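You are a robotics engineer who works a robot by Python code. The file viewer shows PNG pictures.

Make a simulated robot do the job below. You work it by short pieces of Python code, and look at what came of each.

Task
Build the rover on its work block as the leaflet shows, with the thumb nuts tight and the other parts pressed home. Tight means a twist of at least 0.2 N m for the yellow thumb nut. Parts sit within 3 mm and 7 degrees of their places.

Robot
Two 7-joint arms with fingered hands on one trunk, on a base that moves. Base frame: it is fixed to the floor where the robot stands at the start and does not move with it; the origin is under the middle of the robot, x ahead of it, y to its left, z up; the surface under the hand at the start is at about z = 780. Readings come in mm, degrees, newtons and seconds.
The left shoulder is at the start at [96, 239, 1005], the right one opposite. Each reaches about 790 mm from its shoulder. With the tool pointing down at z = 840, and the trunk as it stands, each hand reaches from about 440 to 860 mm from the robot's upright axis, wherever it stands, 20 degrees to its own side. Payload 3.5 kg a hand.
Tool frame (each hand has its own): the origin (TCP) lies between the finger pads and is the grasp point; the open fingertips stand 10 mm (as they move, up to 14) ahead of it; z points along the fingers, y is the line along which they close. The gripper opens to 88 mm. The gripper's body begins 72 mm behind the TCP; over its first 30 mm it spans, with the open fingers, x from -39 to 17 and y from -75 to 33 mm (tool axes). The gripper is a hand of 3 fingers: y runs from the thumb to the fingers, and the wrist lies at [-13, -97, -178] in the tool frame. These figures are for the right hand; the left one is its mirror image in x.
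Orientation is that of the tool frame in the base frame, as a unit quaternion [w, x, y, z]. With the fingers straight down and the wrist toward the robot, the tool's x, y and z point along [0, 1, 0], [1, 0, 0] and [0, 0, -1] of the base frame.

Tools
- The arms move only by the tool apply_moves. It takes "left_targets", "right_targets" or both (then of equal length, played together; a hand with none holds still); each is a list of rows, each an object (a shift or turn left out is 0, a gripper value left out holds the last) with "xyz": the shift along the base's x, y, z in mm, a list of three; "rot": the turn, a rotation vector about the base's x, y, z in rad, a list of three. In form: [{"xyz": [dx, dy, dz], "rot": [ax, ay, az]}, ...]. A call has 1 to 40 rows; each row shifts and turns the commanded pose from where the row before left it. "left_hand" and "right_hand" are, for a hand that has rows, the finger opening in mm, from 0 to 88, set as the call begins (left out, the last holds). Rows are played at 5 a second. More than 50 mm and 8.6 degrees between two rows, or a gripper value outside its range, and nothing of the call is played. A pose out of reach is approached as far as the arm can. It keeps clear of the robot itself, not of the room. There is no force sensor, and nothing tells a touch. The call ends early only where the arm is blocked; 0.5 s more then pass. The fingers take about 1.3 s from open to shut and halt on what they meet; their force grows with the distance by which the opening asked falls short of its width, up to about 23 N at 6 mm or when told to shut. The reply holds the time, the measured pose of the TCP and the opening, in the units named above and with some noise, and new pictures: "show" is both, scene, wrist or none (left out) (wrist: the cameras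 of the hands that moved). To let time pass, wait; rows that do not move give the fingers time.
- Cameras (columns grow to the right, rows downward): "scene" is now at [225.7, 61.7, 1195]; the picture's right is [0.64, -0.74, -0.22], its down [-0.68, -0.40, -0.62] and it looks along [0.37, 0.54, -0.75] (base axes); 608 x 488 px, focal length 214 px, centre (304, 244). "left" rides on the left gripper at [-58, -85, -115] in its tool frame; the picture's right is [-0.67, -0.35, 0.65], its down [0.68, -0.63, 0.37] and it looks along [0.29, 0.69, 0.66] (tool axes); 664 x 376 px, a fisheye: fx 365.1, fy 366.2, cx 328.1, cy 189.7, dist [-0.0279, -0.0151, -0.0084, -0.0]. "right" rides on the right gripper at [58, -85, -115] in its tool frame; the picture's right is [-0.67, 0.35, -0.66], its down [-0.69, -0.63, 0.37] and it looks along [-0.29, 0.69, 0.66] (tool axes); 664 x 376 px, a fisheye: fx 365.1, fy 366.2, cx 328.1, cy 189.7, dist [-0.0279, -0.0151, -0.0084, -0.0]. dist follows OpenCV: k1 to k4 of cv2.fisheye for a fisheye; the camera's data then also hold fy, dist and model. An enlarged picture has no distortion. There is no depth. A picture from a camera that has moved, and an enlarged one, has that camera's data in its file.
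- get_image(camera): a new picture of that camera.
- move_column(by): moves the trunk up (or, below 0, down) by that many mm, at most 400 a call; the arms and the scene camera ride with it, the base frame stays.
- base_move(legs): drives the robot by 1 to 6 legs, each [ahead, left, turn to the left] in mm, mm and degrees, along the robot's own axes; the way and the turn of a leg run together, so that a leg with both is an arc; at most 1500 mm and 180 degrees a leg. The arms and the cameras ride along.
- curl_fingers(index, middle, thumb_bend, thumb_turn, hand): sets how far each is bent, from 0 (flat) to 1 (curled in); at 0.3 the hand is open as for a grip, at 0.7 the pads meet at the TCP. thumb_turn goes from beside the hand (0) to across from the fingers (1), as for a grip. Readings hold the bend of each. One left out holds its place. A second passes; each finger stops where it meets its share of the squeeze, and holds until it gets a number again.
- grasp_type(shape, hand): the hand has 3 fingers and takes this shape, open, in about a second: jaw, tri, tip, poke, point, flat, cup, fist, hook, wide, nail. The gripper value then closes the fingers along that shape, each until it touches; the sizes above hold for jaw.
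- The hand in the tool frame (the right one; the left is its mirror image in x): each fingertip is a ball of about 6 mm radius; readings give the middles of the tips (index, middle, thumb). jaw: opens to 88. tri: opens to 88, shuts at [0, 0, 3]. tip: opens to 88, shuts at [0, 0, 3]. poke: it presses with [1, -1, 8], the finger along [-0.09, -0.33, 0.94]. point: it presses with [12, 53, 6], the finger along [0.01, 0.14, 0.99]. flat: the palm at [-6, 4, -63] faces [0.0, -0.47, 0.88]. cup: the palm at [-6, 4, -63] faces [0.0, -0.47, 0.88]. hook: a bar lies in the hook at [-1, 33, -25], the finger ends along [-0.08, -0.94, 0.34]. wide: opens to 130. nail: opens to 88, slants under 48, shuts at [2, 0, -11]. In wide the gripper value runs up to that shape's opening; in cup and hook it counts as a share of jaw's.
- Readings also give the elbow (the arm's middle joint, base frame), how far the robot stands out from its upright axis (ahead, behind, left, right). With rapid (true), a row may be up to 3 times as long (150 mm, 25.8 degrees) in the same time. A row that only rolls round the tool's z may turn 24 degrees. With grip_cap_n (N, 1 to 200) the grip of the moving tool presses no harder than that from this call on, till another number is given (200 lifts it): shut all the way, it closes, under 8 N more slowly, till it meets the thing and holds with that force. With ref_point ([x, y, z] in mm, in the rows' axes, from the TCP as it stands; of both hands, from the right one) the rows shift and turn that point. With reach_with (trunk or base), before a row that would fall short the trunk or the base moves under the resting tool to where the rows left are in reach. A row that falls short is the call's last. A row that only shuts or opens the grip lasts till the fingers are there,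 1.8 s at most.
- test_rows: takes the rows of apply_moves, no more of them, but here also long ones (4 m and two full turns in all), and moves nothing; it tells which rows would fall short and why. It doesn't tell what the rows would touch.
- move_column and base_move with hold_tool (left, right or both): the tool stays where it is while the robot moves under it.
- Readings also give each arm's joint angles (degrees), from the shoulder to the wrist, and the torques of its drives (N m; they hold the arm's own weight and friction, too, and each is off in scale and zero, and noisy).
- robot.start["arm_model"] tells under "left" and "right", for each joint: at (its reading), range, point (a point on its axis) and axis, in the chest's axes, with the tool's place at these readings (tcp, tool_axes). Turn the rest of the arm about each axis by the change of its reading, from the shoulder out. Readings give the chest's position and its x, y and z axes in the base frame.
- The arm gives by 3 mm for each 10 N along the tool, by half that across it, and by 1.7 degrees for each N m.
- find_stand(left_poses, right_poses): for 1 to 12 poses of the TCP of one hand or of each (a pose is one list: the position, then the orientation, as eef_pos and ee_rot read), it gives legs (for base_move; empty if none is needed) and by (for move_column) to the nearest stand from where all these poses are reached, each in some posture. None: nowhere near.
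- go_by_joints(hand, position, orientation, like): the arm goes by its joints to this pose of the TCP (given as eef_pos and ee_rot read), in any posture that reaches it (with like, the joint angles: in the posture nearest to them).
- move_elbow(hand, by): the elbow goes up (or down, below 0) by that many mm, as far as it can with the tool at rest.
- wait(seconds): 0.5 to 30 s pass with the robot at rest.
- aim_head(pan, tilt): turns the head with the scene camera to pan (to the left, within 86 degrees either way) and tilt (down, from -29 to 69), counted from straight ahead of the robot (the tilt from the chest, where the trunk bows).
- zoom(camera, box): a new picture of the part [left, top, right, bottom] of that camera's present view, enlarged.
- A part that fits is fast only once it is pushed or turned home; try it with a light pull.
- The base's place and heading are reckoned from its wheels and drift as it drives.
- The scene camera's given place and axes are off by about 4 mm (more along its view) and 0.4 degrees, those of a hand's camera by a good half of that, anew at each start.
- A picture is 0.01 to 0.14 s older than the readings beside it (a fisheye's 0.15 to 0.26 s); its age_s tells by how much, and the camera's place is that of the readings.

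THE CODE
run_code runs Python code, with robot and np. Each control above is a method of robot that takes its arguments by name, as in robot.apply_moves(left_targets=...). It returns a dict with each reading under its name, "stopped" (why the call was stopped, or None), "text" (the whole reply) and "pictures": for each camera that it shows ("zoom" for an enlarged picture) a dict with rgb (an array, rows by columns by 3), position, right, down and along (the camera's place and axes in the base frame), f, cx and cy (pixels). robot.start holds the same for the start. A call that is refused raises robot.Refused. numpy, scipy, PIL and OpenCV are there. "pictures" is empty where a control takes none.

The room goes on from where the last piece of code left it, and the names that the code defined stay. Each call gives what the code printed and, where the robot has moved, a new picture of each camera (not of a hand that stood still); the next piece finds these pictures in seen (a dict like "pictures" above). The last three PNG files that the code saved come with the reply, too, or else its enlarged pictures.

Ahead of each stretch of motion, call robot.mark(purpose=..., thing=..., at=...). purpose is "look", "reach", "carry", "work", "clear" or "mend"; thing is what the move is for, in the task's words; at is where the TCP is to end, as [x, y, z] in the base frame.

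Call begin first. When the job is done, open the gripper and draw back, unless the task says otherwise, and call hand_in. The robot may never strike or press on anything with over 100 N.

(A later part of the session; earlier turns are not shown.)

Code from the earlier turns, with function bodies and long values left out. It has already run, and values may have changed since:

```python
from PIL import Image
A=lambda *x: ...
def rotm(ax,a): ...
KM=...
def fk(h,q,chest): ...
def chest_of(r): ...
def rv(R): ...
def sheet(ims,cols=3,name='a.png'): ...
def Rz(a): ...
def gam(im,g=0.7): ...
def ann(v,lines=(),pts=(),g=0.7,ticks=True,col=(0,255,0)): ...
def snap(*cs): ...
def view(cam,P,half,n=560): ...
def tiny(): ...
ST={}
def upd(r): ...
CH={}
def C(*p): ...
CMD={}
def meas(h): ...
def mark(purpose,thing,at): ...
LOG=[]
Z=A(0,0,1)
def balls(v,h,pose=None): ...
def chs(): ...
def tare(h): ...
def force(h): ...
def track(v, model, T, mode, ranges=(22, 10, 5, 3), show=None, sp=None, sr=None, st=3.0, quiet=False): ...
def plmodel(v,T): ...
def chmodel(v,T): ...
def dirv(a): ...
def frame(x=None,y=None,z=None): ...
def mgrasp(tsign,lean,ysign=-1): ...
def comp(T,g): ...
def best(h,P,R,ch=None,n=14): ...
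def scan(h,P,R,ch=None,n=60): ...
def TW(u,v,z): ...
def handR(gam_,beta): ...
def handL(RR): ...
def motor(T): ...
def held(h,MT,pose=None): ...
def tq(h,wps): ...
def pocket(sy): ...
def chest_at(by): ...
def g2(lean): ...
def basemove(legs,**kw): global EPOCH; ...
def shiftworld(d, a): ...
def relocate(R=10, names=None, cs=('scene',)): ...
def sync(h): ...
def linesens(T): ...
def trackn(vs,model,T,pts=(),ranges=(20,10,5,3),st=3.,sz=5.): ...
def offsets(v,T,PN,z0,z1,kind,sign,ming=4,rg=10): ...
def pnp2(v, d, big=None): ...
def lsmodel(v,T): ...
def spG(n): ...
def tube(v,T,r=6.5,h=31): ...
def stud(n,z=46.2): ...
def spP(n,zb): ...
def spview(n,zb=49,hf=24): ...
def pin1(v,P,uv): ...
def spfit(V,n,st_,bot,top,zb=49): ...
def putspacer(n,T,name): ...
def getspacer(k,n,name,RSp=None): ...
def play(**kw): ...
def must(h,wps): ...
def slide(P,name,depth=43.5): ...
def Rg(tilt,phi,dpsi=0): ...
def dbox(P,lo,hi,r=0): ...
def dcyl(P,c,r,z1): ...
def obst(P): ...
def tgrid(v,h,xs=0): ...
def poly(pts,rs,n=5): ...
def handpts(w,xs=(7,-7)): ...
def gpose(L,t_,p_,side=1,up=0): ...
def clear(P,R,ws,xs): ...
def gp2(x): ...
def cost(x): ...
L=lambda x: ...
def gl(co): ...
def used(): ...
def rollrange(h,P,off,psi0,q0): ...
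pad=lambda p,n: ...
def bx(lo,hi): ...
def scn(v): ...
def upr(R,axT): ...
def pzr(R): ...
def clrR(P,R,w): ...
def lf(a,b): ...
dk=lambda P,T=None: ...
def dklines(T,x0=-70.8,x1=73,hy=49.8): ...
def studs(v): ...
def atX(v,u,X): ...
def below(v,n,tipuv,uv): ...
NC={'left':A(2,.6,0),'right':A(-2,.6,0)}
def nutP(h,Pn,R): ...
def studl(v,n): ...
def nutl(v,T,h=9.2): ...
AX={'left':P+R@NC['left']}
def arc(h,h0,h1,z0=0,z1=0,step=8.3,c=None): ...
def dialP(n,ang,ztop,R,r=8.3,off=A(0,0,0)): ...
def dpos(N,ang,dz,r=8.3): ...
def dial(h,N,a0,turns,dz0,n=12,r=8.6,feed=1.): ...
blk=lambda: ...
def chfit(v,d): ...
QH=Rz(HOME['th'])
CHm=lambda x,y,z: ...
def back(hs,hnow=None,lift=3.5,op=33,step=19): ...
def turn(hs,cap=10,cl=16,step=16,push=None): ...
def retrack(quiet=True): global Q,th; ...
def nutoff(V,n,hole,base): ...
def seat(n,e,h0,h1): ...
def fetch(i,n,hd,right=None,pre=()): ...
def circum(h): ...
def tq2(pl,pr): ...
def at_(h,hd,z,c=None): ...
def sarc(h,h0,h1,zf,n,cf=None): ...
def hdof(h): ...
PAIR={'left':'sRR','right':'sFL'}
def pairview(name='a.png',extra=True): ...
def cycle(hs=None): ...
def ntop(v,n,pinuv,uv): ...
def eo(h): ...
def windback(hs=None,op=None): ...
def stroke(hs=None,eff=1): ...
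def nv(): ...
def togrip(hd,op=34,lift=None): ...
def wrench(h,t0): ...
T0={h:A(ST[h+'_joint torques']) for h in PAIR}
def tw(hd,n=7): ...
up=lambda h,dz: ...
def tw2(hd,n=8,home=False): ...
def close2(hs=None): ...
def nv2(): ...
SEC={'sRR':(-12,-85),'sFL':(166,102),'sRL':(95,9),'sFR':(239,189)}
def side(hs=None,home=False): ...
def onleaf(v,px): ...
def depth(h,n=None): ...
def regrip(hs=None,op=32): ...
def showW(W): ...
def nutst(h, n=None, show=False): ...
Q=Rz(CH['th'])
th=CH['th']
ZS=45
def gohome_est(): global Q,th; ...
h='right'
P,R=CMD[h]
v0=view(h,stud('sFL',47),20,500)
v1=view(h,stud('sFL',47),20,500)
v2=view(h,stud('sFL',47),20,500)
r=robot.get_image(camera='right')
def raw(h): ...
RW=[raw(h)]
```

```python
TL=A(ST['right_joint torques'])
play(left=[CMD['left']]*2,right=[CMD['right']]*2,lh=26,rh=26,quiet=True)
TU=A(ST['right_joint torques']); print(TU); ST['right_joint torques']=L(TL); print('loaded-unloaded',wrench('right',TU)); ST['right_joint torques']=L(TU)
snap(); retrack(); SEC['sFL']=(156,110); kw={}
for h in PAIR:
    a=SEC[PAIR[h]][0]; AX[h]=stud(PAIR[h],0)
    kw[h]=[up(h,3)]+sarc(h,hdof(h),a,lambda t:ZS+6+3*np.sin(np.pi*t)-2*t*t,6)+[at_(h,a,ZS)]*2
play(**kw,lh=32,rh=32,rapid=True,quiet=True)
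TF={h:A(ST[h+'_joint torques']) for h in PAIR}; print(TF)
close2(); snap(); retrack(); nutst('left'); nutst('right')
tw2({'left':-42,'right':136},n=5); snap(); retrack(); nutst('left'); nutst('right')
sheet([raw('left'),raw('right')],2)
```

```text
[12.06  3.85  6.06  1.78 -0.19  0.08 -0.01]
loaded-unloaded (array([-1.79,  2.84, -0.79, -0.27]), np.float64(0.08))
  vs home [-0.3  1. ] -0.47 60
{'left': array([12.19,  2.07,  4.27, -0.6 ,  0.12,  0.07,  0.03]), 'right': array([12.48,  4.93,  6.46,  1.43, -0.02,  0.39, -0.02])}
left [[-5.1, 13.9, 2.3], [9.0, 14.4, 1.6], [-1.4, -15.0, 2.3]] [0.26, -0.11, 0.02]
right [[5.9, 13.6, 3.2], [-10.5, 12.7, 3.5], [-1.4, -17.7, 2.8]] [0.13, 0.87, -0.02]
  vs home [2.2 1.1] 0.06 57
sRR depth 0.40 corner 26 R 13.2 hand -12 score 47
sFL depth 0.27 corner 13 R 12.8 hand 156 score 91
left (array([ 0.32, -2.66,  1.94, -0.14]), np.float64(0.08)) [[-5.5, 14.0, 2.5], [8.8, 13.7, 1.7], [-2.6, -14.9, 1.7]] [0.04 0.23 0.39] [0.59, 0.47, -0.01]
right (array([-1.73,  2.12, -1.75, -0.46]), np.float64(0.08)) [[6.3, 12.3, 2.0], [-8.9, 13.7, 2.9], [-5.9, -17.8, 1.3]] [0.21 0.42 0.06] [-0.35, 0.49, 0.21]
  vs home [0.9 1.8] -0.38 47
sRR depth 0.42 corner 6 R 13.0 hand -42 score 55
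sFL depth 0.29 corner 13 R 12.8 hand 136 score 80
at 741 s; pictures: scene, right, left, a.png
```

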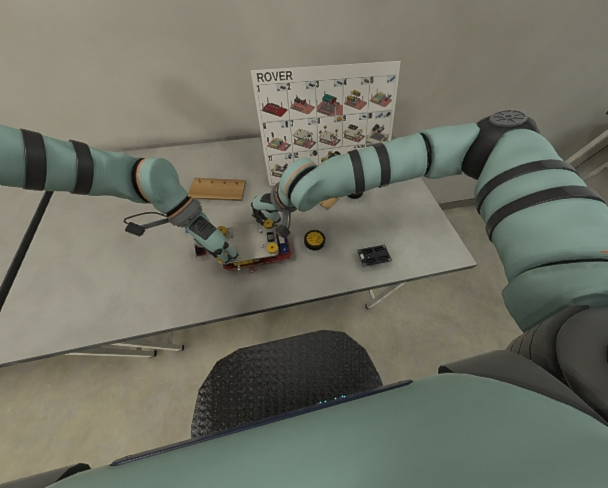

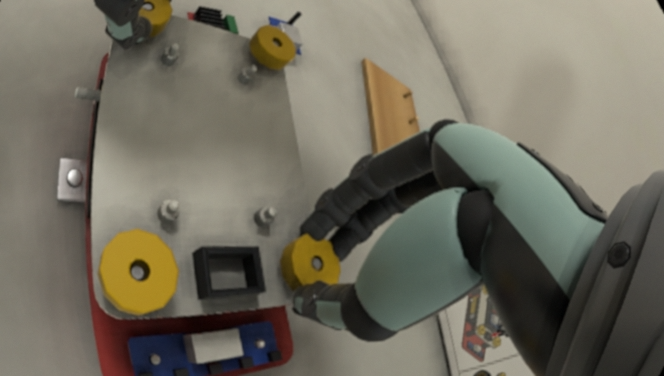

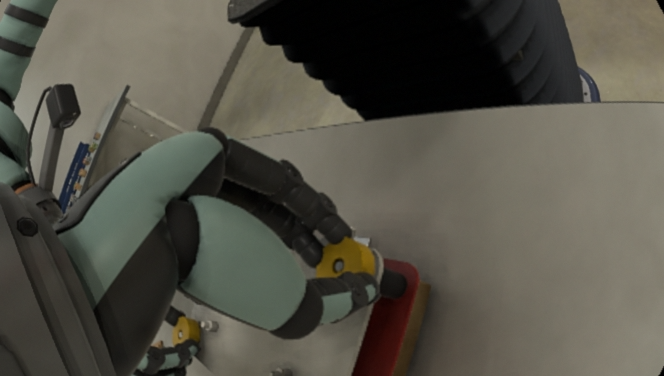

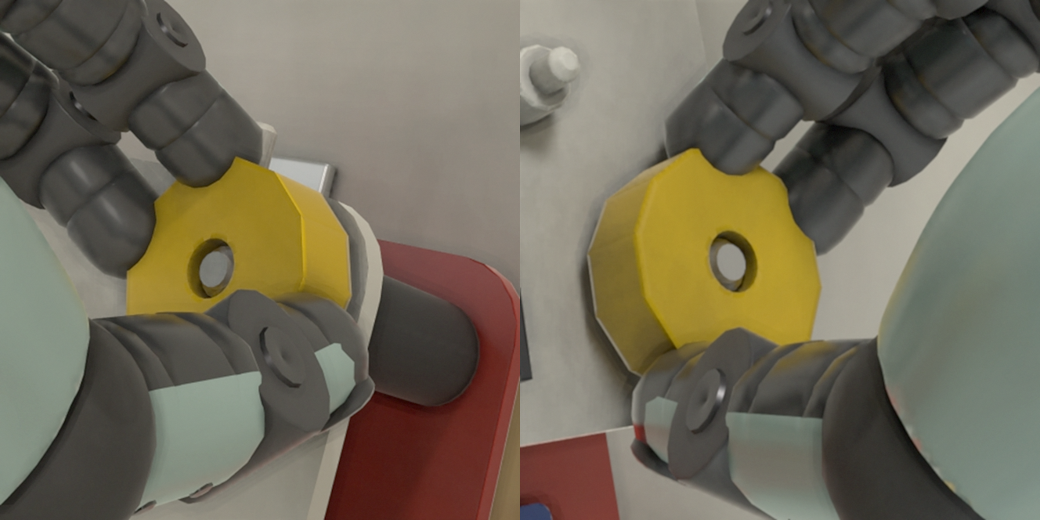

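```python
tw2({'left':-60,'right':128},n=4); snap(); retrack(); nutst('left'); nutst('right')
sheet([raw('left'),raw('right')],2)
```

```text
left (array([-1.54, -3.67,  1.87, -0.13]), np.float64(0.07)) [[-5.5, 14.0, 2.5], [9.5, 14.6, 1.4], [-1.7, -14.7, 1.9]] [-0.11  0.04  0.34] [0.51, 0.67, 0.02]
right (array([ 0.92,  3.86, -1.58, -0.55]), np.float64(0.08)) [[6.0, 11.5, 2.0], [-8.8, 15.6, 2.5], [2.6, -16.1, 2.0]] [0.2  0.3  0.28] [-0.67, -0.21, 0.17]
  vs home [1.7 2.4] -0.64 48
sRR depth 0.36 corner 17 R 12.8 hand -60 score 53
sFL depth 0.29 corner 12 R 12.7 hand 128 score 48
at 743 s; pictures: scene, right, left, a.png
```

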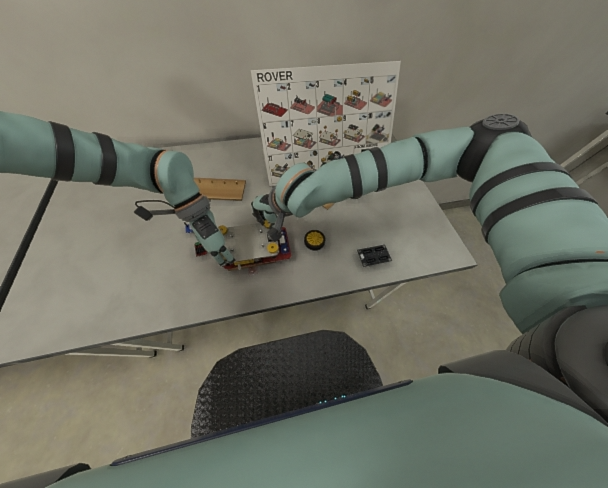

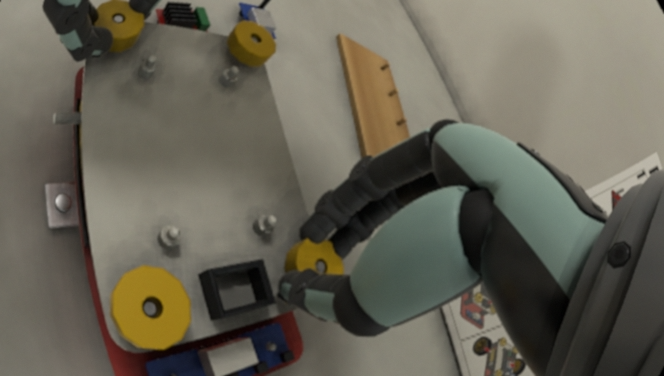

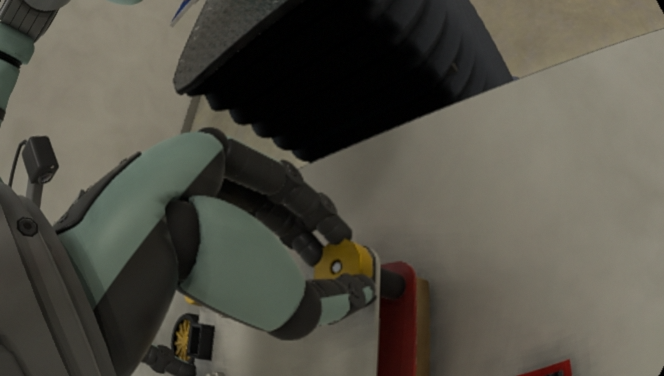

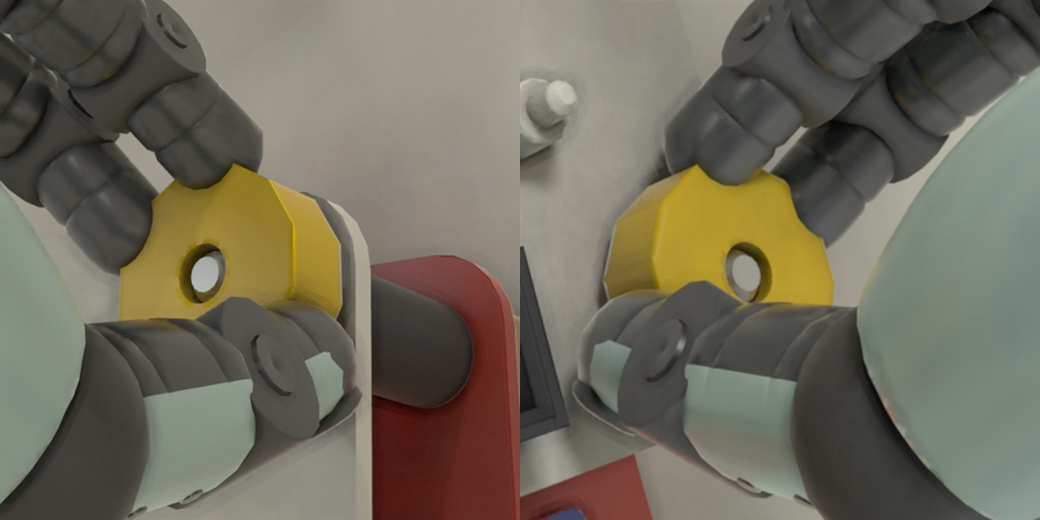

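```python
tw2({'left':-84,'right':134},n=5); snap(); retrack(); nutst('left'); nutst('right')
sheet([raw('left'),raw('right')],2)
```

```text
left (array([-3.03, -2.69,  2.99, -0.19]), np.float64(0.07)) [[-5.5, 14.0, 2.5], [9.5, 14.6, 1.4], [-1.7, -14.7, 1.9]] [-0.22 -0.13  0.62] [0.44, 0.69, -0.09]
right (array([ 0.1 ,  3.76, -1.01, -0.46]), np.float64(0.08)) [[4.8, 10.6, 1.6], [-8.9, 14.3, 2.8], [2.6, -16.1, 2.0]] [ 0.03  0.11 -0.06] [-0.69, 0.07, 0.15]
  vs home [2.9 3.5] -0.47 45
sRR depth 0.32 corner 24 R 12.9 hand -84 score 54
sFL depth 0.28 corner 13 R 12.8 hand 134 score 40
at 744 s; pictures: scene, right, left, a.png
```

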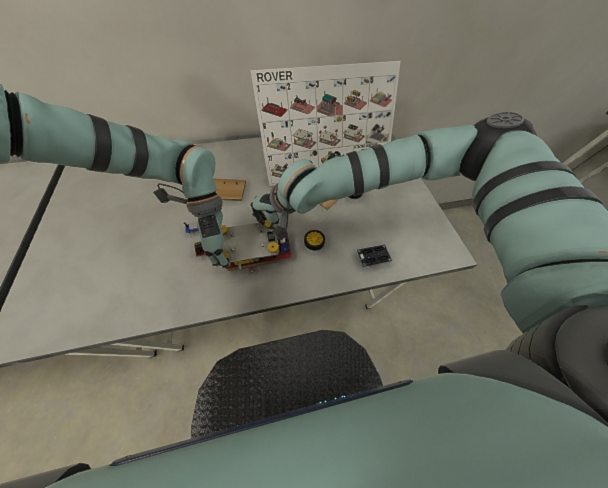

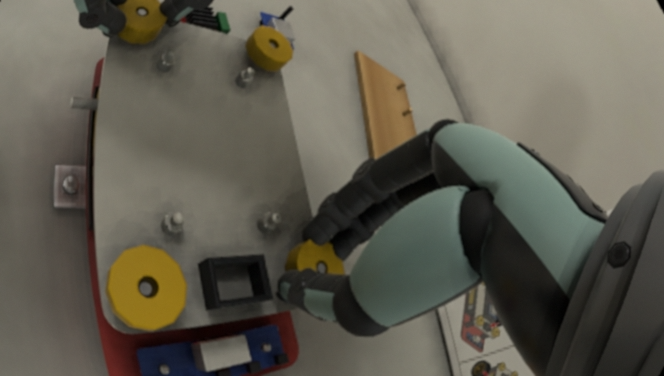

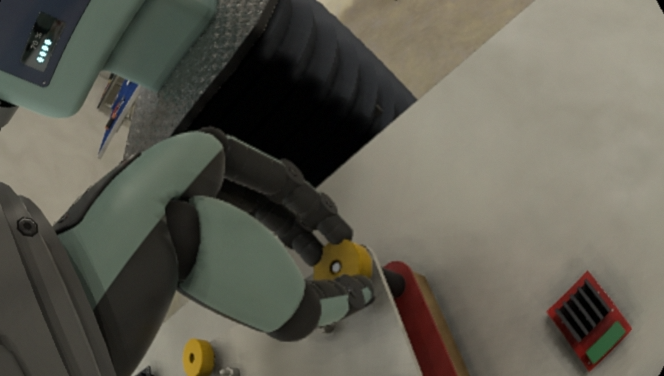

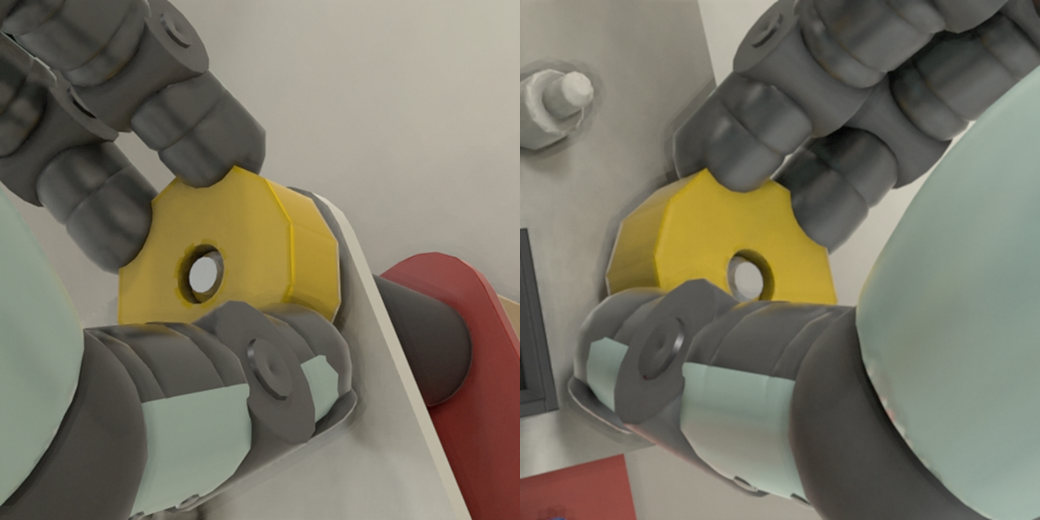

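```python
play(left=[CMD['left']]*2,right=[CMD['right']]*2,lh=26,rh=29,quiet=True)
snap(); retrack(); kw={}
h='left'; a=-20; AX[h]=stud('sRR',0)
kw[h]=[up(h,3)]+sarc(h,hdof(h),a,lambda t:ZS+6+3*np.sin(np.pi*t)-2*t*t,6)+[at_(h,a,ZS)]*2
h='right'; c0=AX[h]; AX[h]=stud('sFL',0); NC[h]=A(-1,-.4,0); kw[h]=sarc(h,hdof(h),134,lambda t:ZS,5,cf=lambda t:c0+(AX[h]-c0)*t)
play(**kw,lh=32,rapid=True,quiet=True)
TF={h:A(ST[h+'_joint torques']) for h in PAIR}; print(TF)
close2(); snap(); retrack(); nutst('left')
T0['left']=TF['left']
tw2({'left':-46},n=5); snap(); retrack(); nutst('left')
sheet([raw('left'),raw('right')],2)
```

```text
vs home [2.8 3.3] -0.4 43
{'left': array([12.76,  2.44,  4.49, -0.64,  0.09,  0.16, -0.01]), 'right': array([12.34,  4.23,  6.8 ,  1.48, -0.17,  0.1 ,  0.08])}
left [[-4.9, 13.9, 2.9], [10.4, 14.3, 1.9], [0.1, -16.2, 2.1]] [0.31, -0.04, 0.04]
right [[5.8, 10.8, 2.8], [-9.1, 14.3, 2.6], [-0.6, -15.4, 2.1]] [-0.04, 0.34, 0.03]
  vs home [4.8 4.5] 0.32 46
sRR depth 0.33 corner 23 R 13.0 hand -20 score 54
left (array([-2.42, -1.91,  3.27, -0.07]), np.float64(0.07)) [[-4.2, 14.9, 3.2], [9.5, 12.9, 1.6], [-5.5, -13.9, 2.0]] [ 0.2  -0.16  0.17] [0.23, 0.7, -0.04]
  vs home [4.5 4.5] -0.27 47
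sRR depth 0.37 corner 23 R 13.0 hand -46 score 42
at 751 s; pictures: scene, left, a.png
```

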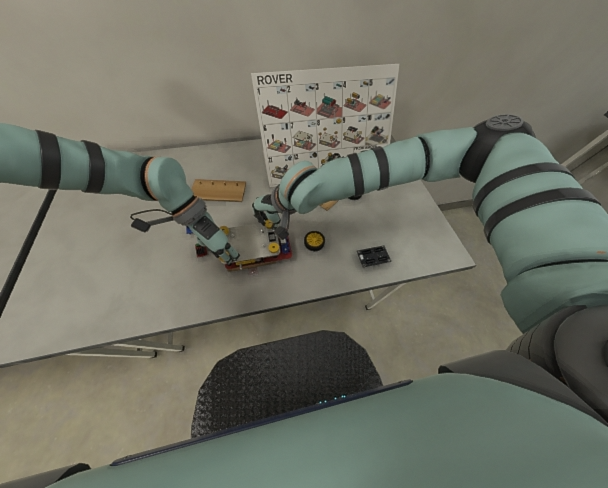

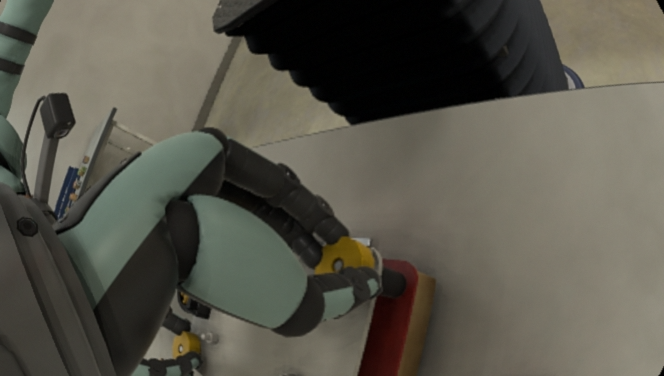

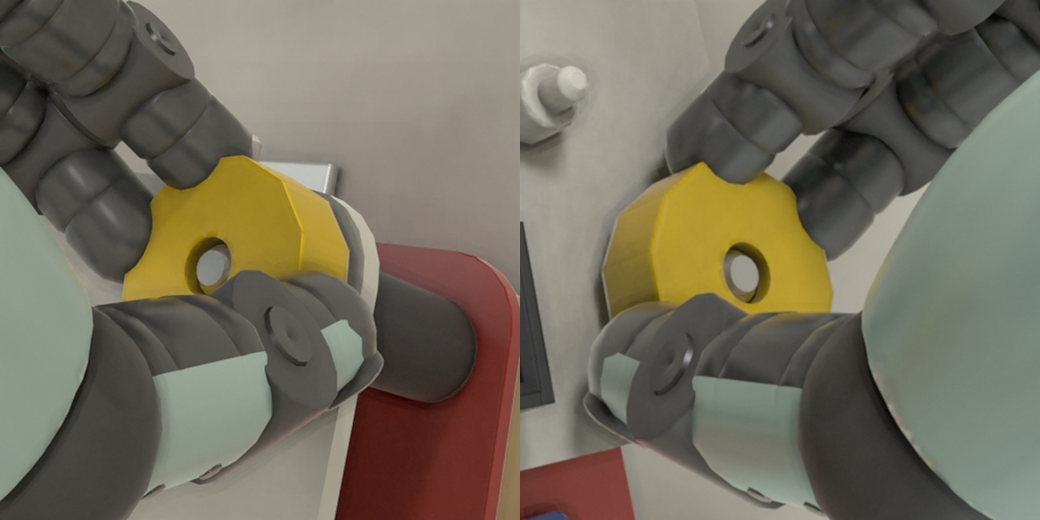

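```python
print(len(LOG), list(LOG[-1].keys())[:40])
tiny()
```

```text
291 ['stopped', 'text', 't', 'left_eef_pos', 'left_ee_rot', 'left_gripper_width', 'left_shape', 'left_bend', 'left_fingertips', 'left_joint angles', 'left_joint torques', 'left_elbow', 'right_eef_pos', 'right_ee_rot', 'right_gripper_width', 'right_shape', 'right_bend', 'right_fingertips', 'right_joint angles', 'right_joint torques', 'right_elbow', "left joints allow a turn about the tool's z of", 'trunk travel left (down, up)', 'robot x, y, heading', 'stands out', 'chest position', 'chest axes', 'head pan, tilt']
at 751 s; pictures: a.png
```

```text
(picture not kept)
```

```python
def regr(h,r):
    k=KM[h]; ch=chest_of(r); q=r[h+'_joint angles']; R=ch[1].copy(); t=ch[0].copy(); pts=[];axs=[];Rs=[]
    for i in range(7):
        p=R@k['pt'][i]+t; a=R@k['ax'][i]; pts.append(p); axs.append(a); Qq=rotm(a,np.radians(q[i]-k['at'][i])); R=Qq@R; t=Qq@(t-p)+p; Rs.append(R.copy())
    Y=np.zeros((7,28))
    for j in range(7):
        for l in range(j,7):
            Y[j,4*l]=axs[j]@np.cross((pts[l]-pts[j])/1000,Z)
            Y[j,4*l+1:4*l+4]=[axs[j]@np.cross(Rs[l][:,c],Z) for c in range(3)]
    return Y
GM={}
for h in ('left','right'):
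    E=[r for r in LOG if h+'_joint torques' in r and 'chest axes' in r]
    Ys=A([regr(h,r) for r in E]); T_=A([r[h+'_joint torques'] for r in E]); qs=A([r[h+'_joint angles'] for r in E])
    sg=np.zeros_like(qs); cur=np.zeros(7)
    for i in range(1,len(E)):
        d=qs[i]-qs[i-1]; cur=np.where(np.abs(d)>1,np.sign(d),cur); sg[i]=cur
    GM[h]=[]
    for j in range(7):
        M=np.c_[Ys[:,j,4*j:],np.ones(len(E)),sg[:,j]]; w=np.ones(len(E))
        for it in range(30):
            x=np.linalg.lstsq(np.r_[M*w[:,None],1e-3*np.eye(M.shape[1])],np.r_[T_[:,j]*w,np.zeros(M.shape[1])],rcond=None)[0]; e=T_[:,j]-M@x; s_=1.48*np.median(np.abs(e)); w=1/np.sqrt(1+(e/(1.2*s_))**2)
        GM[h].append(x); print(h,j+1,'sd %.3f'%s_,'offset %.3f fric %.3f'%(x[-2],x[-1]))
def resid(h,r):
    Y=regr(h,r); return A([r[h+'_joint torques'][j]-Y[j,4*j:]@GM[h][j][:-2]-GM[h][j][-2] for j in range(7)])
def twist(h,rs=None):
    rs=rs or [ST]; dt=np.mean([resid(h,r) for r in rs],0); r=rs[-1]; p,R,J,_=fk(h,r[h+'_joint angles'],chest_of(r)); J=J.copy(); J[:3]=R.T@J[:3]/1000; J[3:]=R.T@J[3:]
    w=1/A(.5,.4,.35,.35,.1,.1,.04); M=np.vstack([J.T*w[:,None],np.diag([.05,.05,.05,12,25,.5])]); x=np.linalg.lstsq(M,np.r_[dt*w,np.zeros(6)],rcond=None)[0]
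    return x
for r in LOG[-62:]:
    if 'left_joint torques' in r: print('%.1f'%r['t'],*['| %s F%s Mz %.2f th %.1f op %.0f'%(h[0],twist(h,[r])[:3].round(0),twist(h,[r])[5],r[h+'_fingertips'][2][0],r[h+'_gripper_width']) for h in ('left','right')])
tiny()
```

```text
left 1 sd 0.320 offset -1.340 fric 0.050
left 2 sd 0.413 offset -0.148 fric 0.019
left 3 sd 0.086 offset 0.116 fric 0.011
left 4 sd 0.214 offset -0.011 fric -0.010
left 5 sd 0.042 offset 0.018 fric 0.005
left 6 sd 0.043 offset 0.107 fric -0.003
left 7 sd 0.028 offset -0.004 fric -0.002
right 1 sd 0.449 offset -3.207 fric 0.040
right 2 sd 0.399 offset 0.397 fric -0.037
right 3 sd 0.248 offset 0.917 fric 0.033
right 4 sd 0.289 offset 0.698 fric -0.126
right 5 sd 0.058 offset 0.168 fric 0.007
right 6 sd 0.068 offset -0.040 fric 0.000
right 7 sd 0.043 offset -0.031 fric -0.006
647.3 | l F[ 0.  0. -0.] Mz 0.01 th 2.0 op 26 | r F[-0. -0. -1.] Mz -0.00 th 0.2 op 24
650.7 | l F[-0. -1. -0.] Mz -0.04 th 0.3 op 33 | r F[-0.  0.  1.] Mz 0.02 th -0.5 op 30
651.9 | l F[ 1.  2. -0.] Mz -0.03 th -0.9 op 22 | r F[ 1.  3. -0.] Mz 0.02 th -0.2 op 16
654.4 | l F[-2.  1. -2.] Mz -0.04 th -2.4 op 19 | r F[-2.  1. -1.] Mz -0.06 th -0.2 op 16
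655.3 | l F[0. 0. 0.] Mz 0.06 th -1.3 op 24 | r F[-0. -0. -1.] Mz 0.01 th -0.2 op 23
657.1 | l F[-0. -1. -0.] Mz 0.05 th -0.1 op 33 | r F[-0. -1. -1.] Mz 0.05 th 0.3 op 32
658.3 | l F[ 1.  2. -1.] Mz 0.00 th -1.0 op 19 | r F[0. 3. 0.] Mz 0.02 th -0.4 op 19
660.6 | l F[-3.  2.  0.] Mz 0.03 th -0.2 op 18 | r F[-2.  1. -0.] Mz 0.08 th 0.0 op 20
661.6 | l F[0. 0. 0.] Mz 0.04 th 0.1 op 24 | r F[-0.  0.  1.] Mz -0.03 th -0.5 op 25
663.4 | l F[-0. -1. -0.] Mz 0.06 th 0.1 op 32 | r F[-0. -1. -1.] Mz 0.06 th 0.4 op 33
664.5 | l F[1. 3. 0.] Mz 0.01 th 0.0 op 19 | r F[ 1.  3. -1.] Mz 0.01 th 0.1 op 20
667.0 | l F[-2.  1. -1.] Mz -0.09 th 1.1 op 19 | r F[-2.  1. -1.] Mz -0.10 th 1.0 op 18
667.9 | l F[-0.  0.  0.] Mz 0.03 th 1.3 op 25 | r F[1. 1. 2.] Mz -0.08 th 0.9 op 23
669.9 | l F[0. 1. 2.] Mz -0.02 th 0.7 op 32 | r F[-0. -1. -1.] Mz 0.11 th 0.4 op 32
671.2 | l F[3. 2. 1.] Mz -0.06 th -0.8 op 20 | r F[ 2.  3. -1.] Mz -0.02 th -2.4 op 16
673.7 | l F[3. 1. 0.] Mz 0.05 th -0.8 op 19 | r F[ 2. -1.  8.] Mz 0.08 th 0.1 op 13
674.8 | l F[0. 0. 0.] Mz 0.00 th -1.4 op 26 | r F[-0. -0. -0.] Mz 0.04 th 0.3 op 25
676.9 | l F[-0. -0.  0.] Mz 0.04 th -0.4 op 33 | r F[-0.  1.  1.] Mz 0.03 th -0.3 op 32
678.2 | l F[ 2.  0. -0.] Mz -0.03 th 0.0 op 20 | r F[1. 1. 0.] Mz 0.09 th -0.5 op 15
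680.0 | l F[-4.  0.  0.] Mz -0.02 th 0.0 op 18 | r F[-3. -1.  0.] Mz -0.02 th 0.5 op 14
681.7 | l F[-3.  2. -2.] Mz 0.04 th 1.1 op 17 | r F[-4.  1.  1.] Mz 0.02 th -0.3 op 16
682.7 | l F[-0. -0. -1.] Mz 0.07 th 1.8 op 25 | r F[ 0. -0.  0.] Mz 0.03 th 0.6 op 24
684.8 | l F[-0. -1. -0.] Mz 0.01 th -0.4 op 32 | r F[-0. -1. -0.] Mz 0.02 th 0.1 op 30
686.1 | l F[ 1.  1. -1.] Mz -0.02 th 0.6 op 20 | r F[ 1.  0. -1.] Mz 0.01 th 1.2 op 17
688.3 | l F[ 2. -0. -2.] Mz -0.03 th 0.1 op 19 | r F[ 1. -1. -1.] Mz -0.01 th -0.6 op 16
689.3 | l F[0. 0. 0.] Mz 0.05 th -0.2 op 25 | r F[0. 1. 2.] Mz -0.01 th -1.4 op 24
691.4 | l F[-0. -1. -0.] Mz 0.03 th -0.2 op 33 | r F[-0.  0.  1.] Mz 0.04 th -0.1 op 33
692.7 | l F[ 3.  1. -0.] Mz -0.03 th 0.0 op 20 | r F[ 2.  3. -1.] Mz 0.02 th -1.5 op 20
695.4 | l F[-3.  1.  0.] Mz -0.00 th 1.7 op 19 | r F[-2.  2. -0.] Mz 0.05 th -0.1 op 18
696.7 | l F[-5.  2.  1.] Mz -0.05 th 2.5 op 18 | r F[-5.  2.  0.] Mz 0.01 th -0.7 op 18
697.7 | l F[-0.  0.  0.] Mz 0.02 th 3.7 op 27 | r F[1. 1. 2.] Mz -0.05 th -1.5 op 26
700.0 | l F[-0.  0.  0.] Mz 0.03 th -0.2 op 33 | r F[-0.  1.  2.] Mz 0.09 th 0.5 op 33
701.8 | l F[ 0.  2. -1.] Mz -0.03 th 0.6 op 16 | r F[ 0.  1. -1.] Mz -0.00 th 0.4 op 15
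705.0 | l F[ 1.  2. -1.] Mz 0.01 th 0.6 op 16 | r F[ 0. -0.  4.] Mz 0.18 th -1.3 op 15
706.7 | l F[-1. -0. -2.] Mz -0.04 th 1.1 op 16 | r F[-2. -1.  0.] Mz -0.00 th 1.4 op 10
707.8 | l F[ 0. -0.  0.] Mz 0.02 th 1.0 op 24 | r F[1. 0. 1.] Mz -0.04 th -0.3 op 12
710.7 | l F[-0. -1. -1.] Mz -0.04 th -0.1 op 32 | r F[-0. -1. -1.] Mz 0.08 th 0.2 op 33
712.5 | l F[ 1.  1. -0.] Mz -0.01 th 0.2 op 19 | r F[ 3.  1. -2.] Mz 0.03 th -0.7 op 20
714.4 | l F[-0. -0.  2.] Mz 0.03 th -1.0 op 18 | r F[-0.  2. -1.] Mz 0.17 th 0.7 op 19
716.3 | l F[-7.  3. -0.] Mz -0.03 th 3.2 op 18 | r F[-8. -0. -3.] Mz 0.04 th 8.6 op 12
717.9 | l F[-0.  0. -1.] Mz -0.00 th 2.4 op 26 | r F[-2. -2.  1.] Mz -0.01 th -1.2 op 10
719.0 | l F[0. 0. 0.] Mz 0.03 th 0.9 op 26 | r F[-0. -1. -1.] Mz -0.01 th -0.5 op 9
721.9 | l F[ 0. -1.  2.] Mz -0.02 th 0.2 op 32 | r F[-0.  1. -0.] Mz 0.06 th 0.0 op 34
723.1 | l F[-0. -1. -0.] Mz 0.01 th 0.2 op 32 | r F[0. 0. 0.] Mz 0.01 th -1.8 op 33
724.2 | l F[ 0.  1. -1.] Mz -0.02 th 0.6 op 19 | r F[-0.  1. -1.] Mz -0.03 th -0.8 op 19
726.3 | l F[ 1. -0.  1.] Mz 0.01 th -0.2 op 18 | r F[ 1. -1. -1.] Mz 0.07 th 0.0 op 18
727.6 | l F[ 1.  1. -1.] Mz -0.01 th 0.5 op 18 | r F[ 0. -0. -2.] Mz 0.16 th -1.5 op 18
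729.0 | l F[-0.  2. -1.] Mz 0.03 th -0.1 op 18 | r F[-1.  1. -1.] Mz 0.11 th -1.5 op 18
729.9 | l F[-1.  3. -1.] Mz 0.11 th -0.1 op 18 | r F[-1. -1. 12.] Mz 0.16 th -1.5 op 18
731.5 | l F[ 1.  1. -1.] Mz 0.04 th 0.2 op 18 | r F[ 0.  2. -0.] Mz 0.12 th -0.4 op 17
732.8 | l F[ 2.  1. -2.] Mz 0.09 th 0.2 op 18 | r F[1. 1. 0.] Mz 0.19 th -0.4 op 17
734.1 | l F[ 1.  2. -2.] Mz 0.06 th 0.2 op 18 | r F[1. 3. 1.] Mz 0.24 th -1.3 op 16
735.6 | l F[-0. -0. -1.] Mz -0.01 th -0.4 op 26 | r F[ 0. -0.  1.] Mz 0.02 th 0.4 op 27
738.4 | l F[-0.  0.  0.] Mz -0.01 th -0.2 op 30 | r F[ 0. -0.  0.] Mz 0.01 th -0.8 op 32
739.5 | l F[ 1.  1. -2.] Mz -0.02 th -1.4 op 20 | r F[ 1.  2. -1.] Mz -0.06 th -1.4 op 20
741.2 | l F[-0.  3. -1.] Mz 0.09 th -2.6 op 19 | r F[ 1.  3. -0.] Mz 0.22 th -5.9 op 16
742.5 | l F[-1.  3.  0.] Mz 0.09 th -1.7 op 19 | r F[-2.  2. -0.] Mz 0.28 th 2.6 op 16
744.0 | l F[-0.  3. -0.] Mz 0.19 th -1.7 op 18 | r F[-1.  3. -1.] Mz 0.23 th 2.6 op 16
745.7 | l F[-0. -0. -0.] Mz -0.01 th 0.1 op 27 | r F[0. 0. 1.] Mz -0.01 th -0.4 op 29
747.7 | l F[-0. -0. -0.] Mz 0.05 th 0.1 op 32 | r F[ 0. -0. -0.] Mz 0.13 th -0.4 op 29
749.0 | l F[ 1.  1. -0.] Mz -0.04 th 0.1 op 18 | r F[ 1. -1. -1.] Mz 0.04 th -0.6 op 15
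750.9 | l F[-3.  1. -1.] Mz 0.18 th -5.5 op 18 | r F[-3.  0. -1.] Mz 0.09 th -0.6 op 15
at 751 s; pictures: a.png
```

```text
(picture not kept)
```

```python
def tw3(hd,n=4,push={},z={},show=True):
    # push: extra shift of the hand in its own axes (mm), reached in the first half
    kw={}
    for h,b in hd.items():
        h0=hdof(h); p0=PU.get(h,np.zeros(3)); p1=A(push.get(h,p0),dtype=float) if 0 else np.array(push.get(h,p0),float); w=np.r_[.4,np.ones(n-2),.4]; s=np.cumsum(w)/w.sum(); rows=[]
        for t in s:
            P,R=at_(h,h0+(b-h0)*t,ZS); rows.append((P+R@(p0+(p1-p0)*min(1,2*t)),R))
        kw[h]=rows+[rows[-1]]; PU[h]=p1
    play(**kw,quiet=True); snap(); retrack()
    for h in PAIR: x=twist(h); print(h,'F',x[:3].round(1),'Mz %.2f'%x[5],ST[h+'_fingertips'])
    if show:
        for h in hd: nutst(h)
PU={}
tw3({'left':-58})
sheet([raw('left'),raw('right')],2)
```

```text
vs home [5.1 5. ] -0.43 42
left F [1.8 2.6 1.1] Mz 0.22 [[-4.1, 13.8, 2.6], [9.7, 14.4, 1.8], [-0.7, -13.9, 2.4]]
right F [-0.1  0.8 -1.3] Mz 0.06 [[4.7, 10.7, 2.2], [-9.9, 14.4, 3.5], [-0.6, -15.4, 2.1]]
sRR depth 0.33 corner 6 R 13.0 hand -58 score 48
at 752 s; pictures: scene, left, a.png
```

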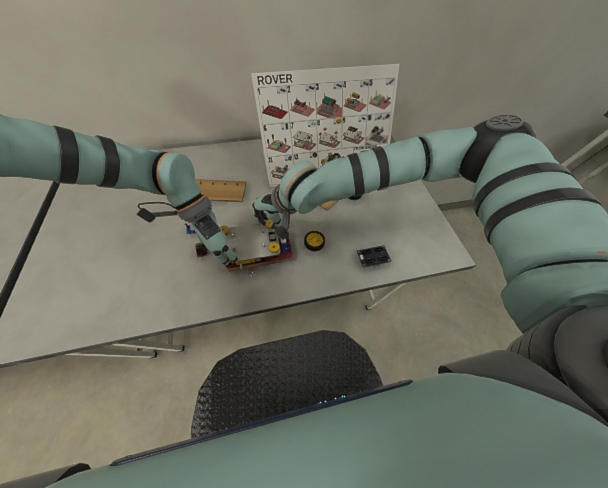

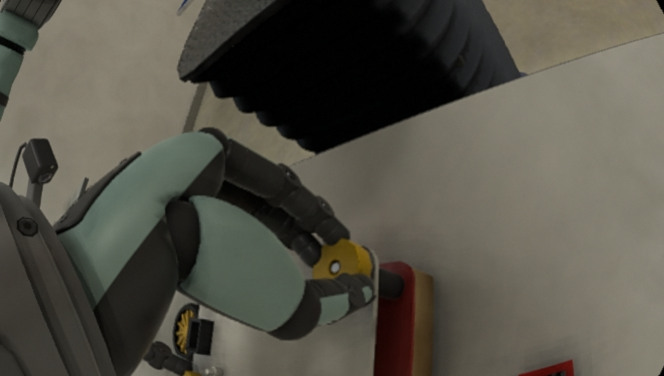

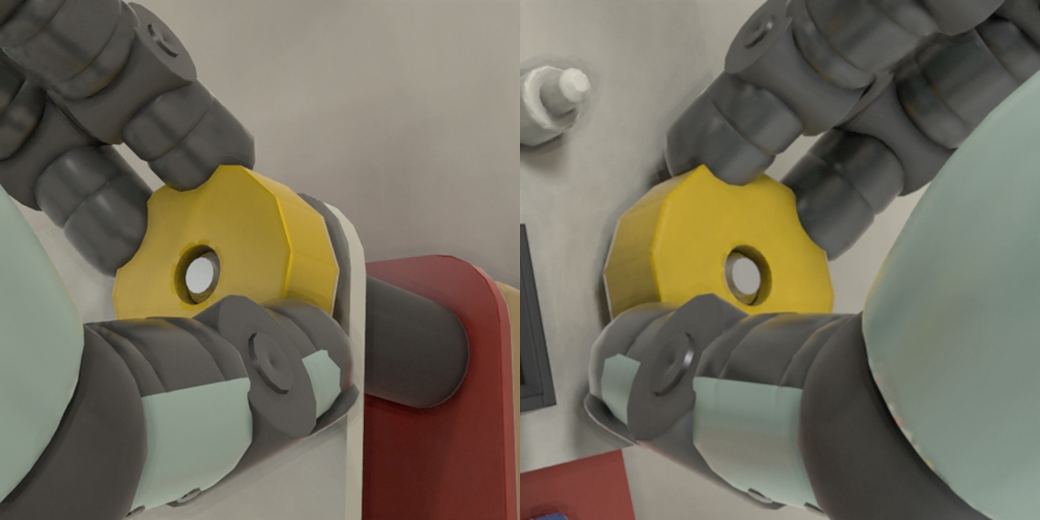

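```python
tw3({'left':-72})
sheet([raw('left'),raw('right')],2)
```

```text
vs home [5.1 5.1] -0.62 40
left F [ 2.7  1.7 -1.2] Mz 0.33 [[-4.1, 13.8, 2.6], [10.0, 14.8, 0.9], [0.0, -14.9, 1.8]]
right F [ 1.1  2.1 -0.6] Mz 0.03 [[4.7, 10.7, 2.2], [-7.3, 13.7, 2.7], [-0.6, -15.4, 2.1]]
sRR depth 0.30 corner 18 R 13.1 hand -72 score 49
at 754 s; pictures: scene, left, a.png
```

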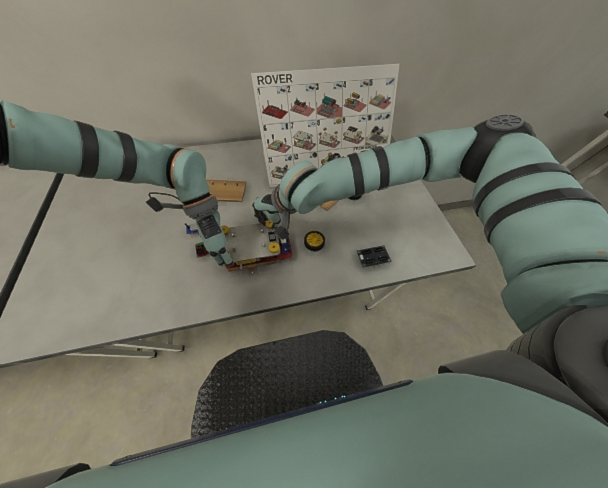

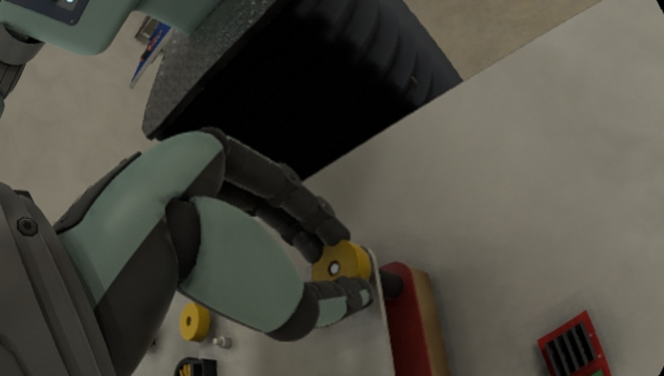

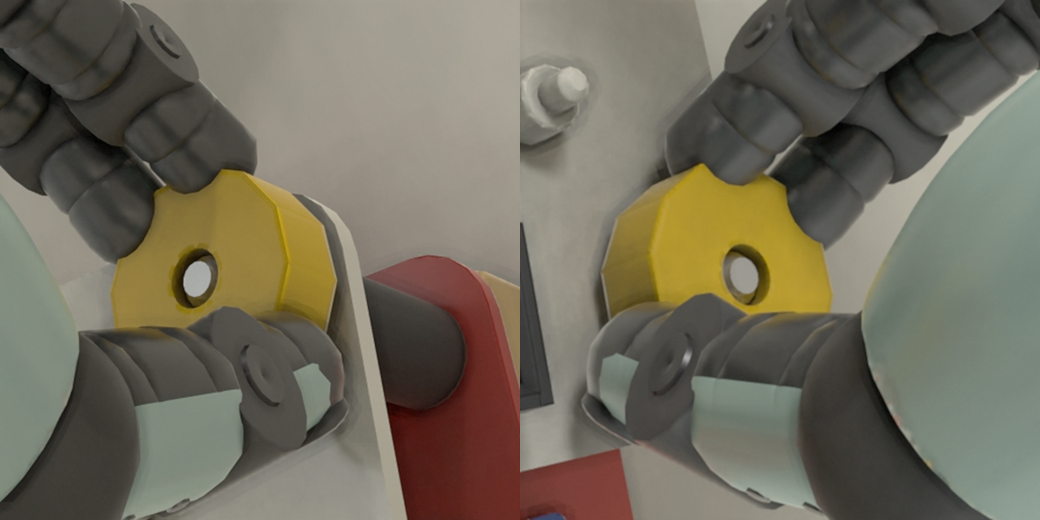

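```python
mark('work','thumb nuts',CMD['right'][0])
tw3({'right':118},push={'right':(-2,0,0)})
sheet([raw('left'),raw('right')],2)
```

```text
vs home [7.5 6.2] -1.58 55
left F [ 0.4  3.2 -2.2] Mz 0.27 [[-3.6, 12.6, 2.1], [10.2, 14.7, 2.6], [1.4, -14.5, 2.3]]
right F [-0.4  4.  -0.9] Mz 0.21 [[5.5, 9.4, 2.9], [-10.8, 14.9, 2.9], [-3.1, -17.7, 1.9]]
sFL depth 0.30 corner 13 R 12.7 hand 118 score 64
at 755 s; pictures: scene, right, a.png
```

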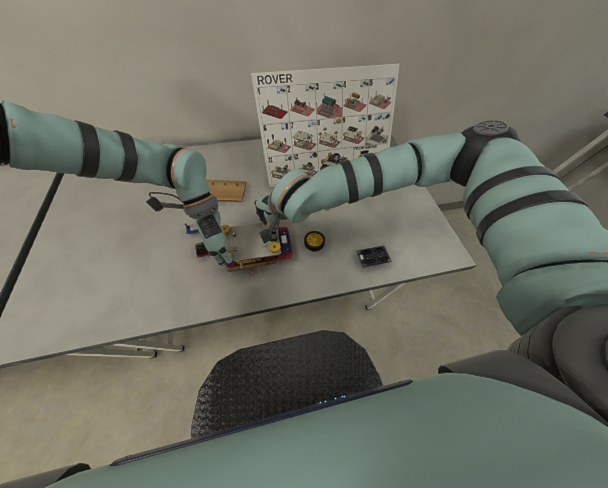

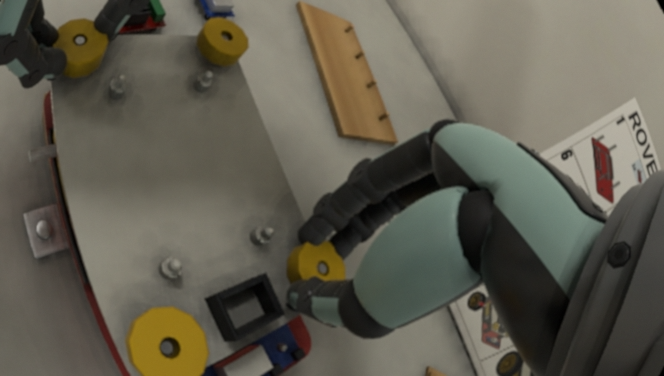

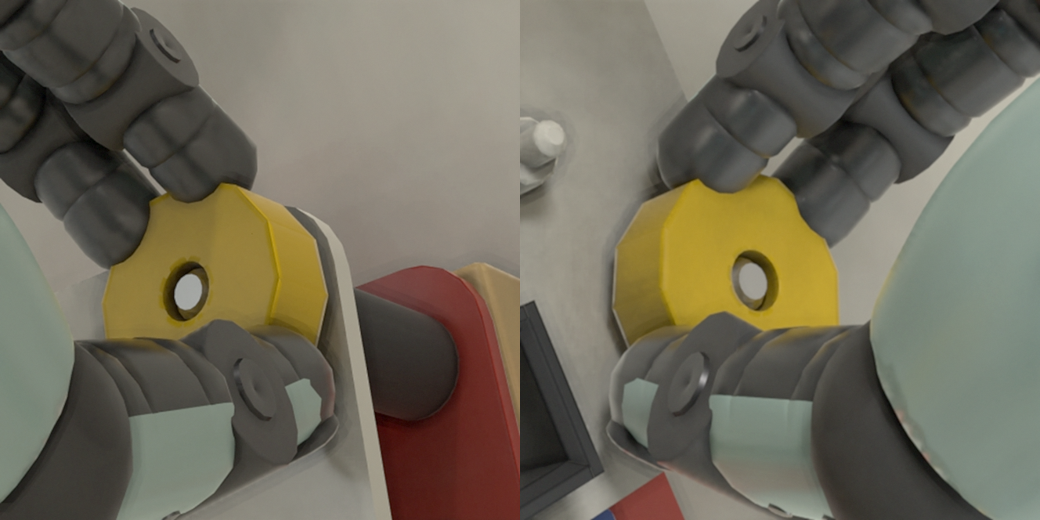

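```python
tw3({'right':106},push={'right':(-1,0,0)})
sheet([raw('left'),raw('right')],2)
```

```text
vs home [16.8 -1.1] -6.3 10
left F [-1.2  0.7 -1. ] Mz 0.09 [[-6.0, 7.1, 0.9], [11.0, 18.0, 1.7], [5.0, -13.0, 0.9]]
right F [-1.7 -1.1  1.1] Mz -0.02 [[5.3, 11.2, 3.8], [-8.8, 9.3, 3.2], [0.6, -9.9, 2.0]]
sFL depth 0.30 corner 10 R 12.7 hand 106 score 106
at 757 s; pictures: scene, right, a.png
```

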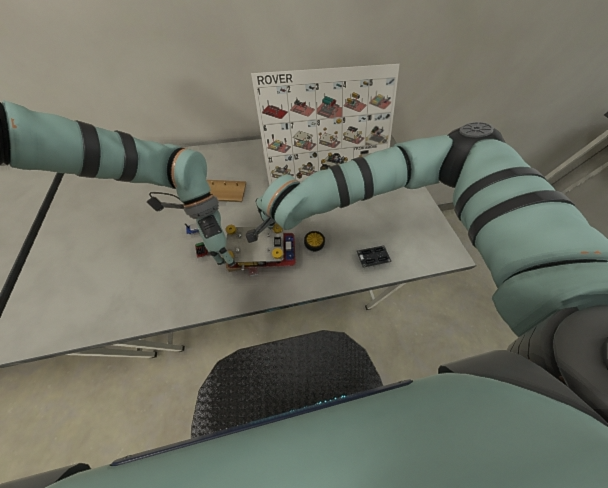

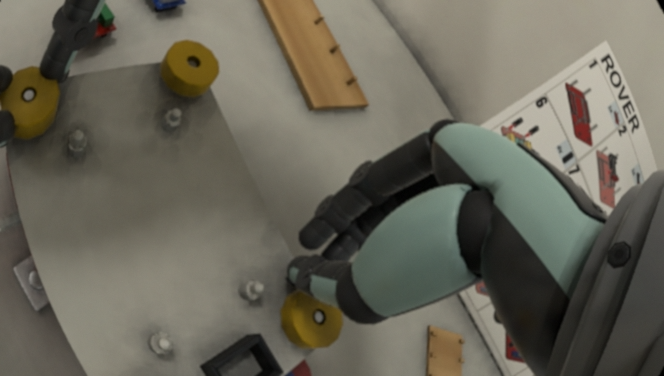

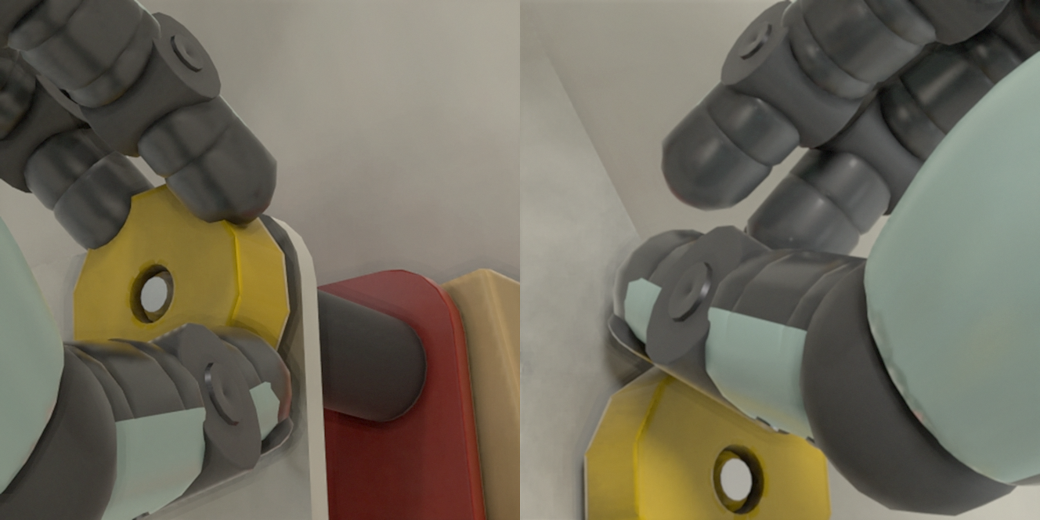

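```python
PU={}
play(left=[up('left',0),up('left',0),up('left',3),up('left',10),up('left',16)],right=[up('right',1),up('right',5),up('right',10),up('right',14),up('right',16)],lh=33,quiet=True)
sync('left'); sync('right'); snap()
def refind():
    global Q,th
    c0=dict(CH); res=[]
    for dx in (-8,0,8):
      for dy in (-6,0,6):
        for dt in (-4,0,4):
            CH['o']=c0['o']+QH@A(dx,dy,0); CH['th']=c0['th']+dt
            try:
                vv=refind.v; w,T=track(vv,plmodel,chs(),'xyt',ranges=(30,16,8,4),quiet=True); w,T=track(vv,chmodel,T,'xyt',ranges=(4,3),quiet=True); res.append((len(w['E']),T))
            except Exception as e: pass
    n,T=max(res,key=lambda t:t[0]); CH['o']=T[1]; CH['th']=np.degrees(rv(T[0])[2]); Q=Rz(CH['th']); th=CH['th']; retrack()
refind.v=view('scene',C(15,0,0),115,980); refind()
v=view('scene',C(10,0,25),120,800)
sheet([ann(v,dklines((Q,C(0,0,34.5))),g=.8),nutst('right'),nutst('left')],3)
```

```text
sync left [-0.18 -0.11 -0.15] read [ 0.43 -1.22  0.33]
sync right [-0.56  0.08  0.55] read [-1.48  0.81 -1.27]
  vs home [17.6 -5.1] -10.35 58
sFL depth 0.13 corner 13 R 12.9 hand 106 score 145
sRR depth 0.16 corner 19 R 13.0 hand -72 score 108
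at 758 s; pictures: scene, right, left
```

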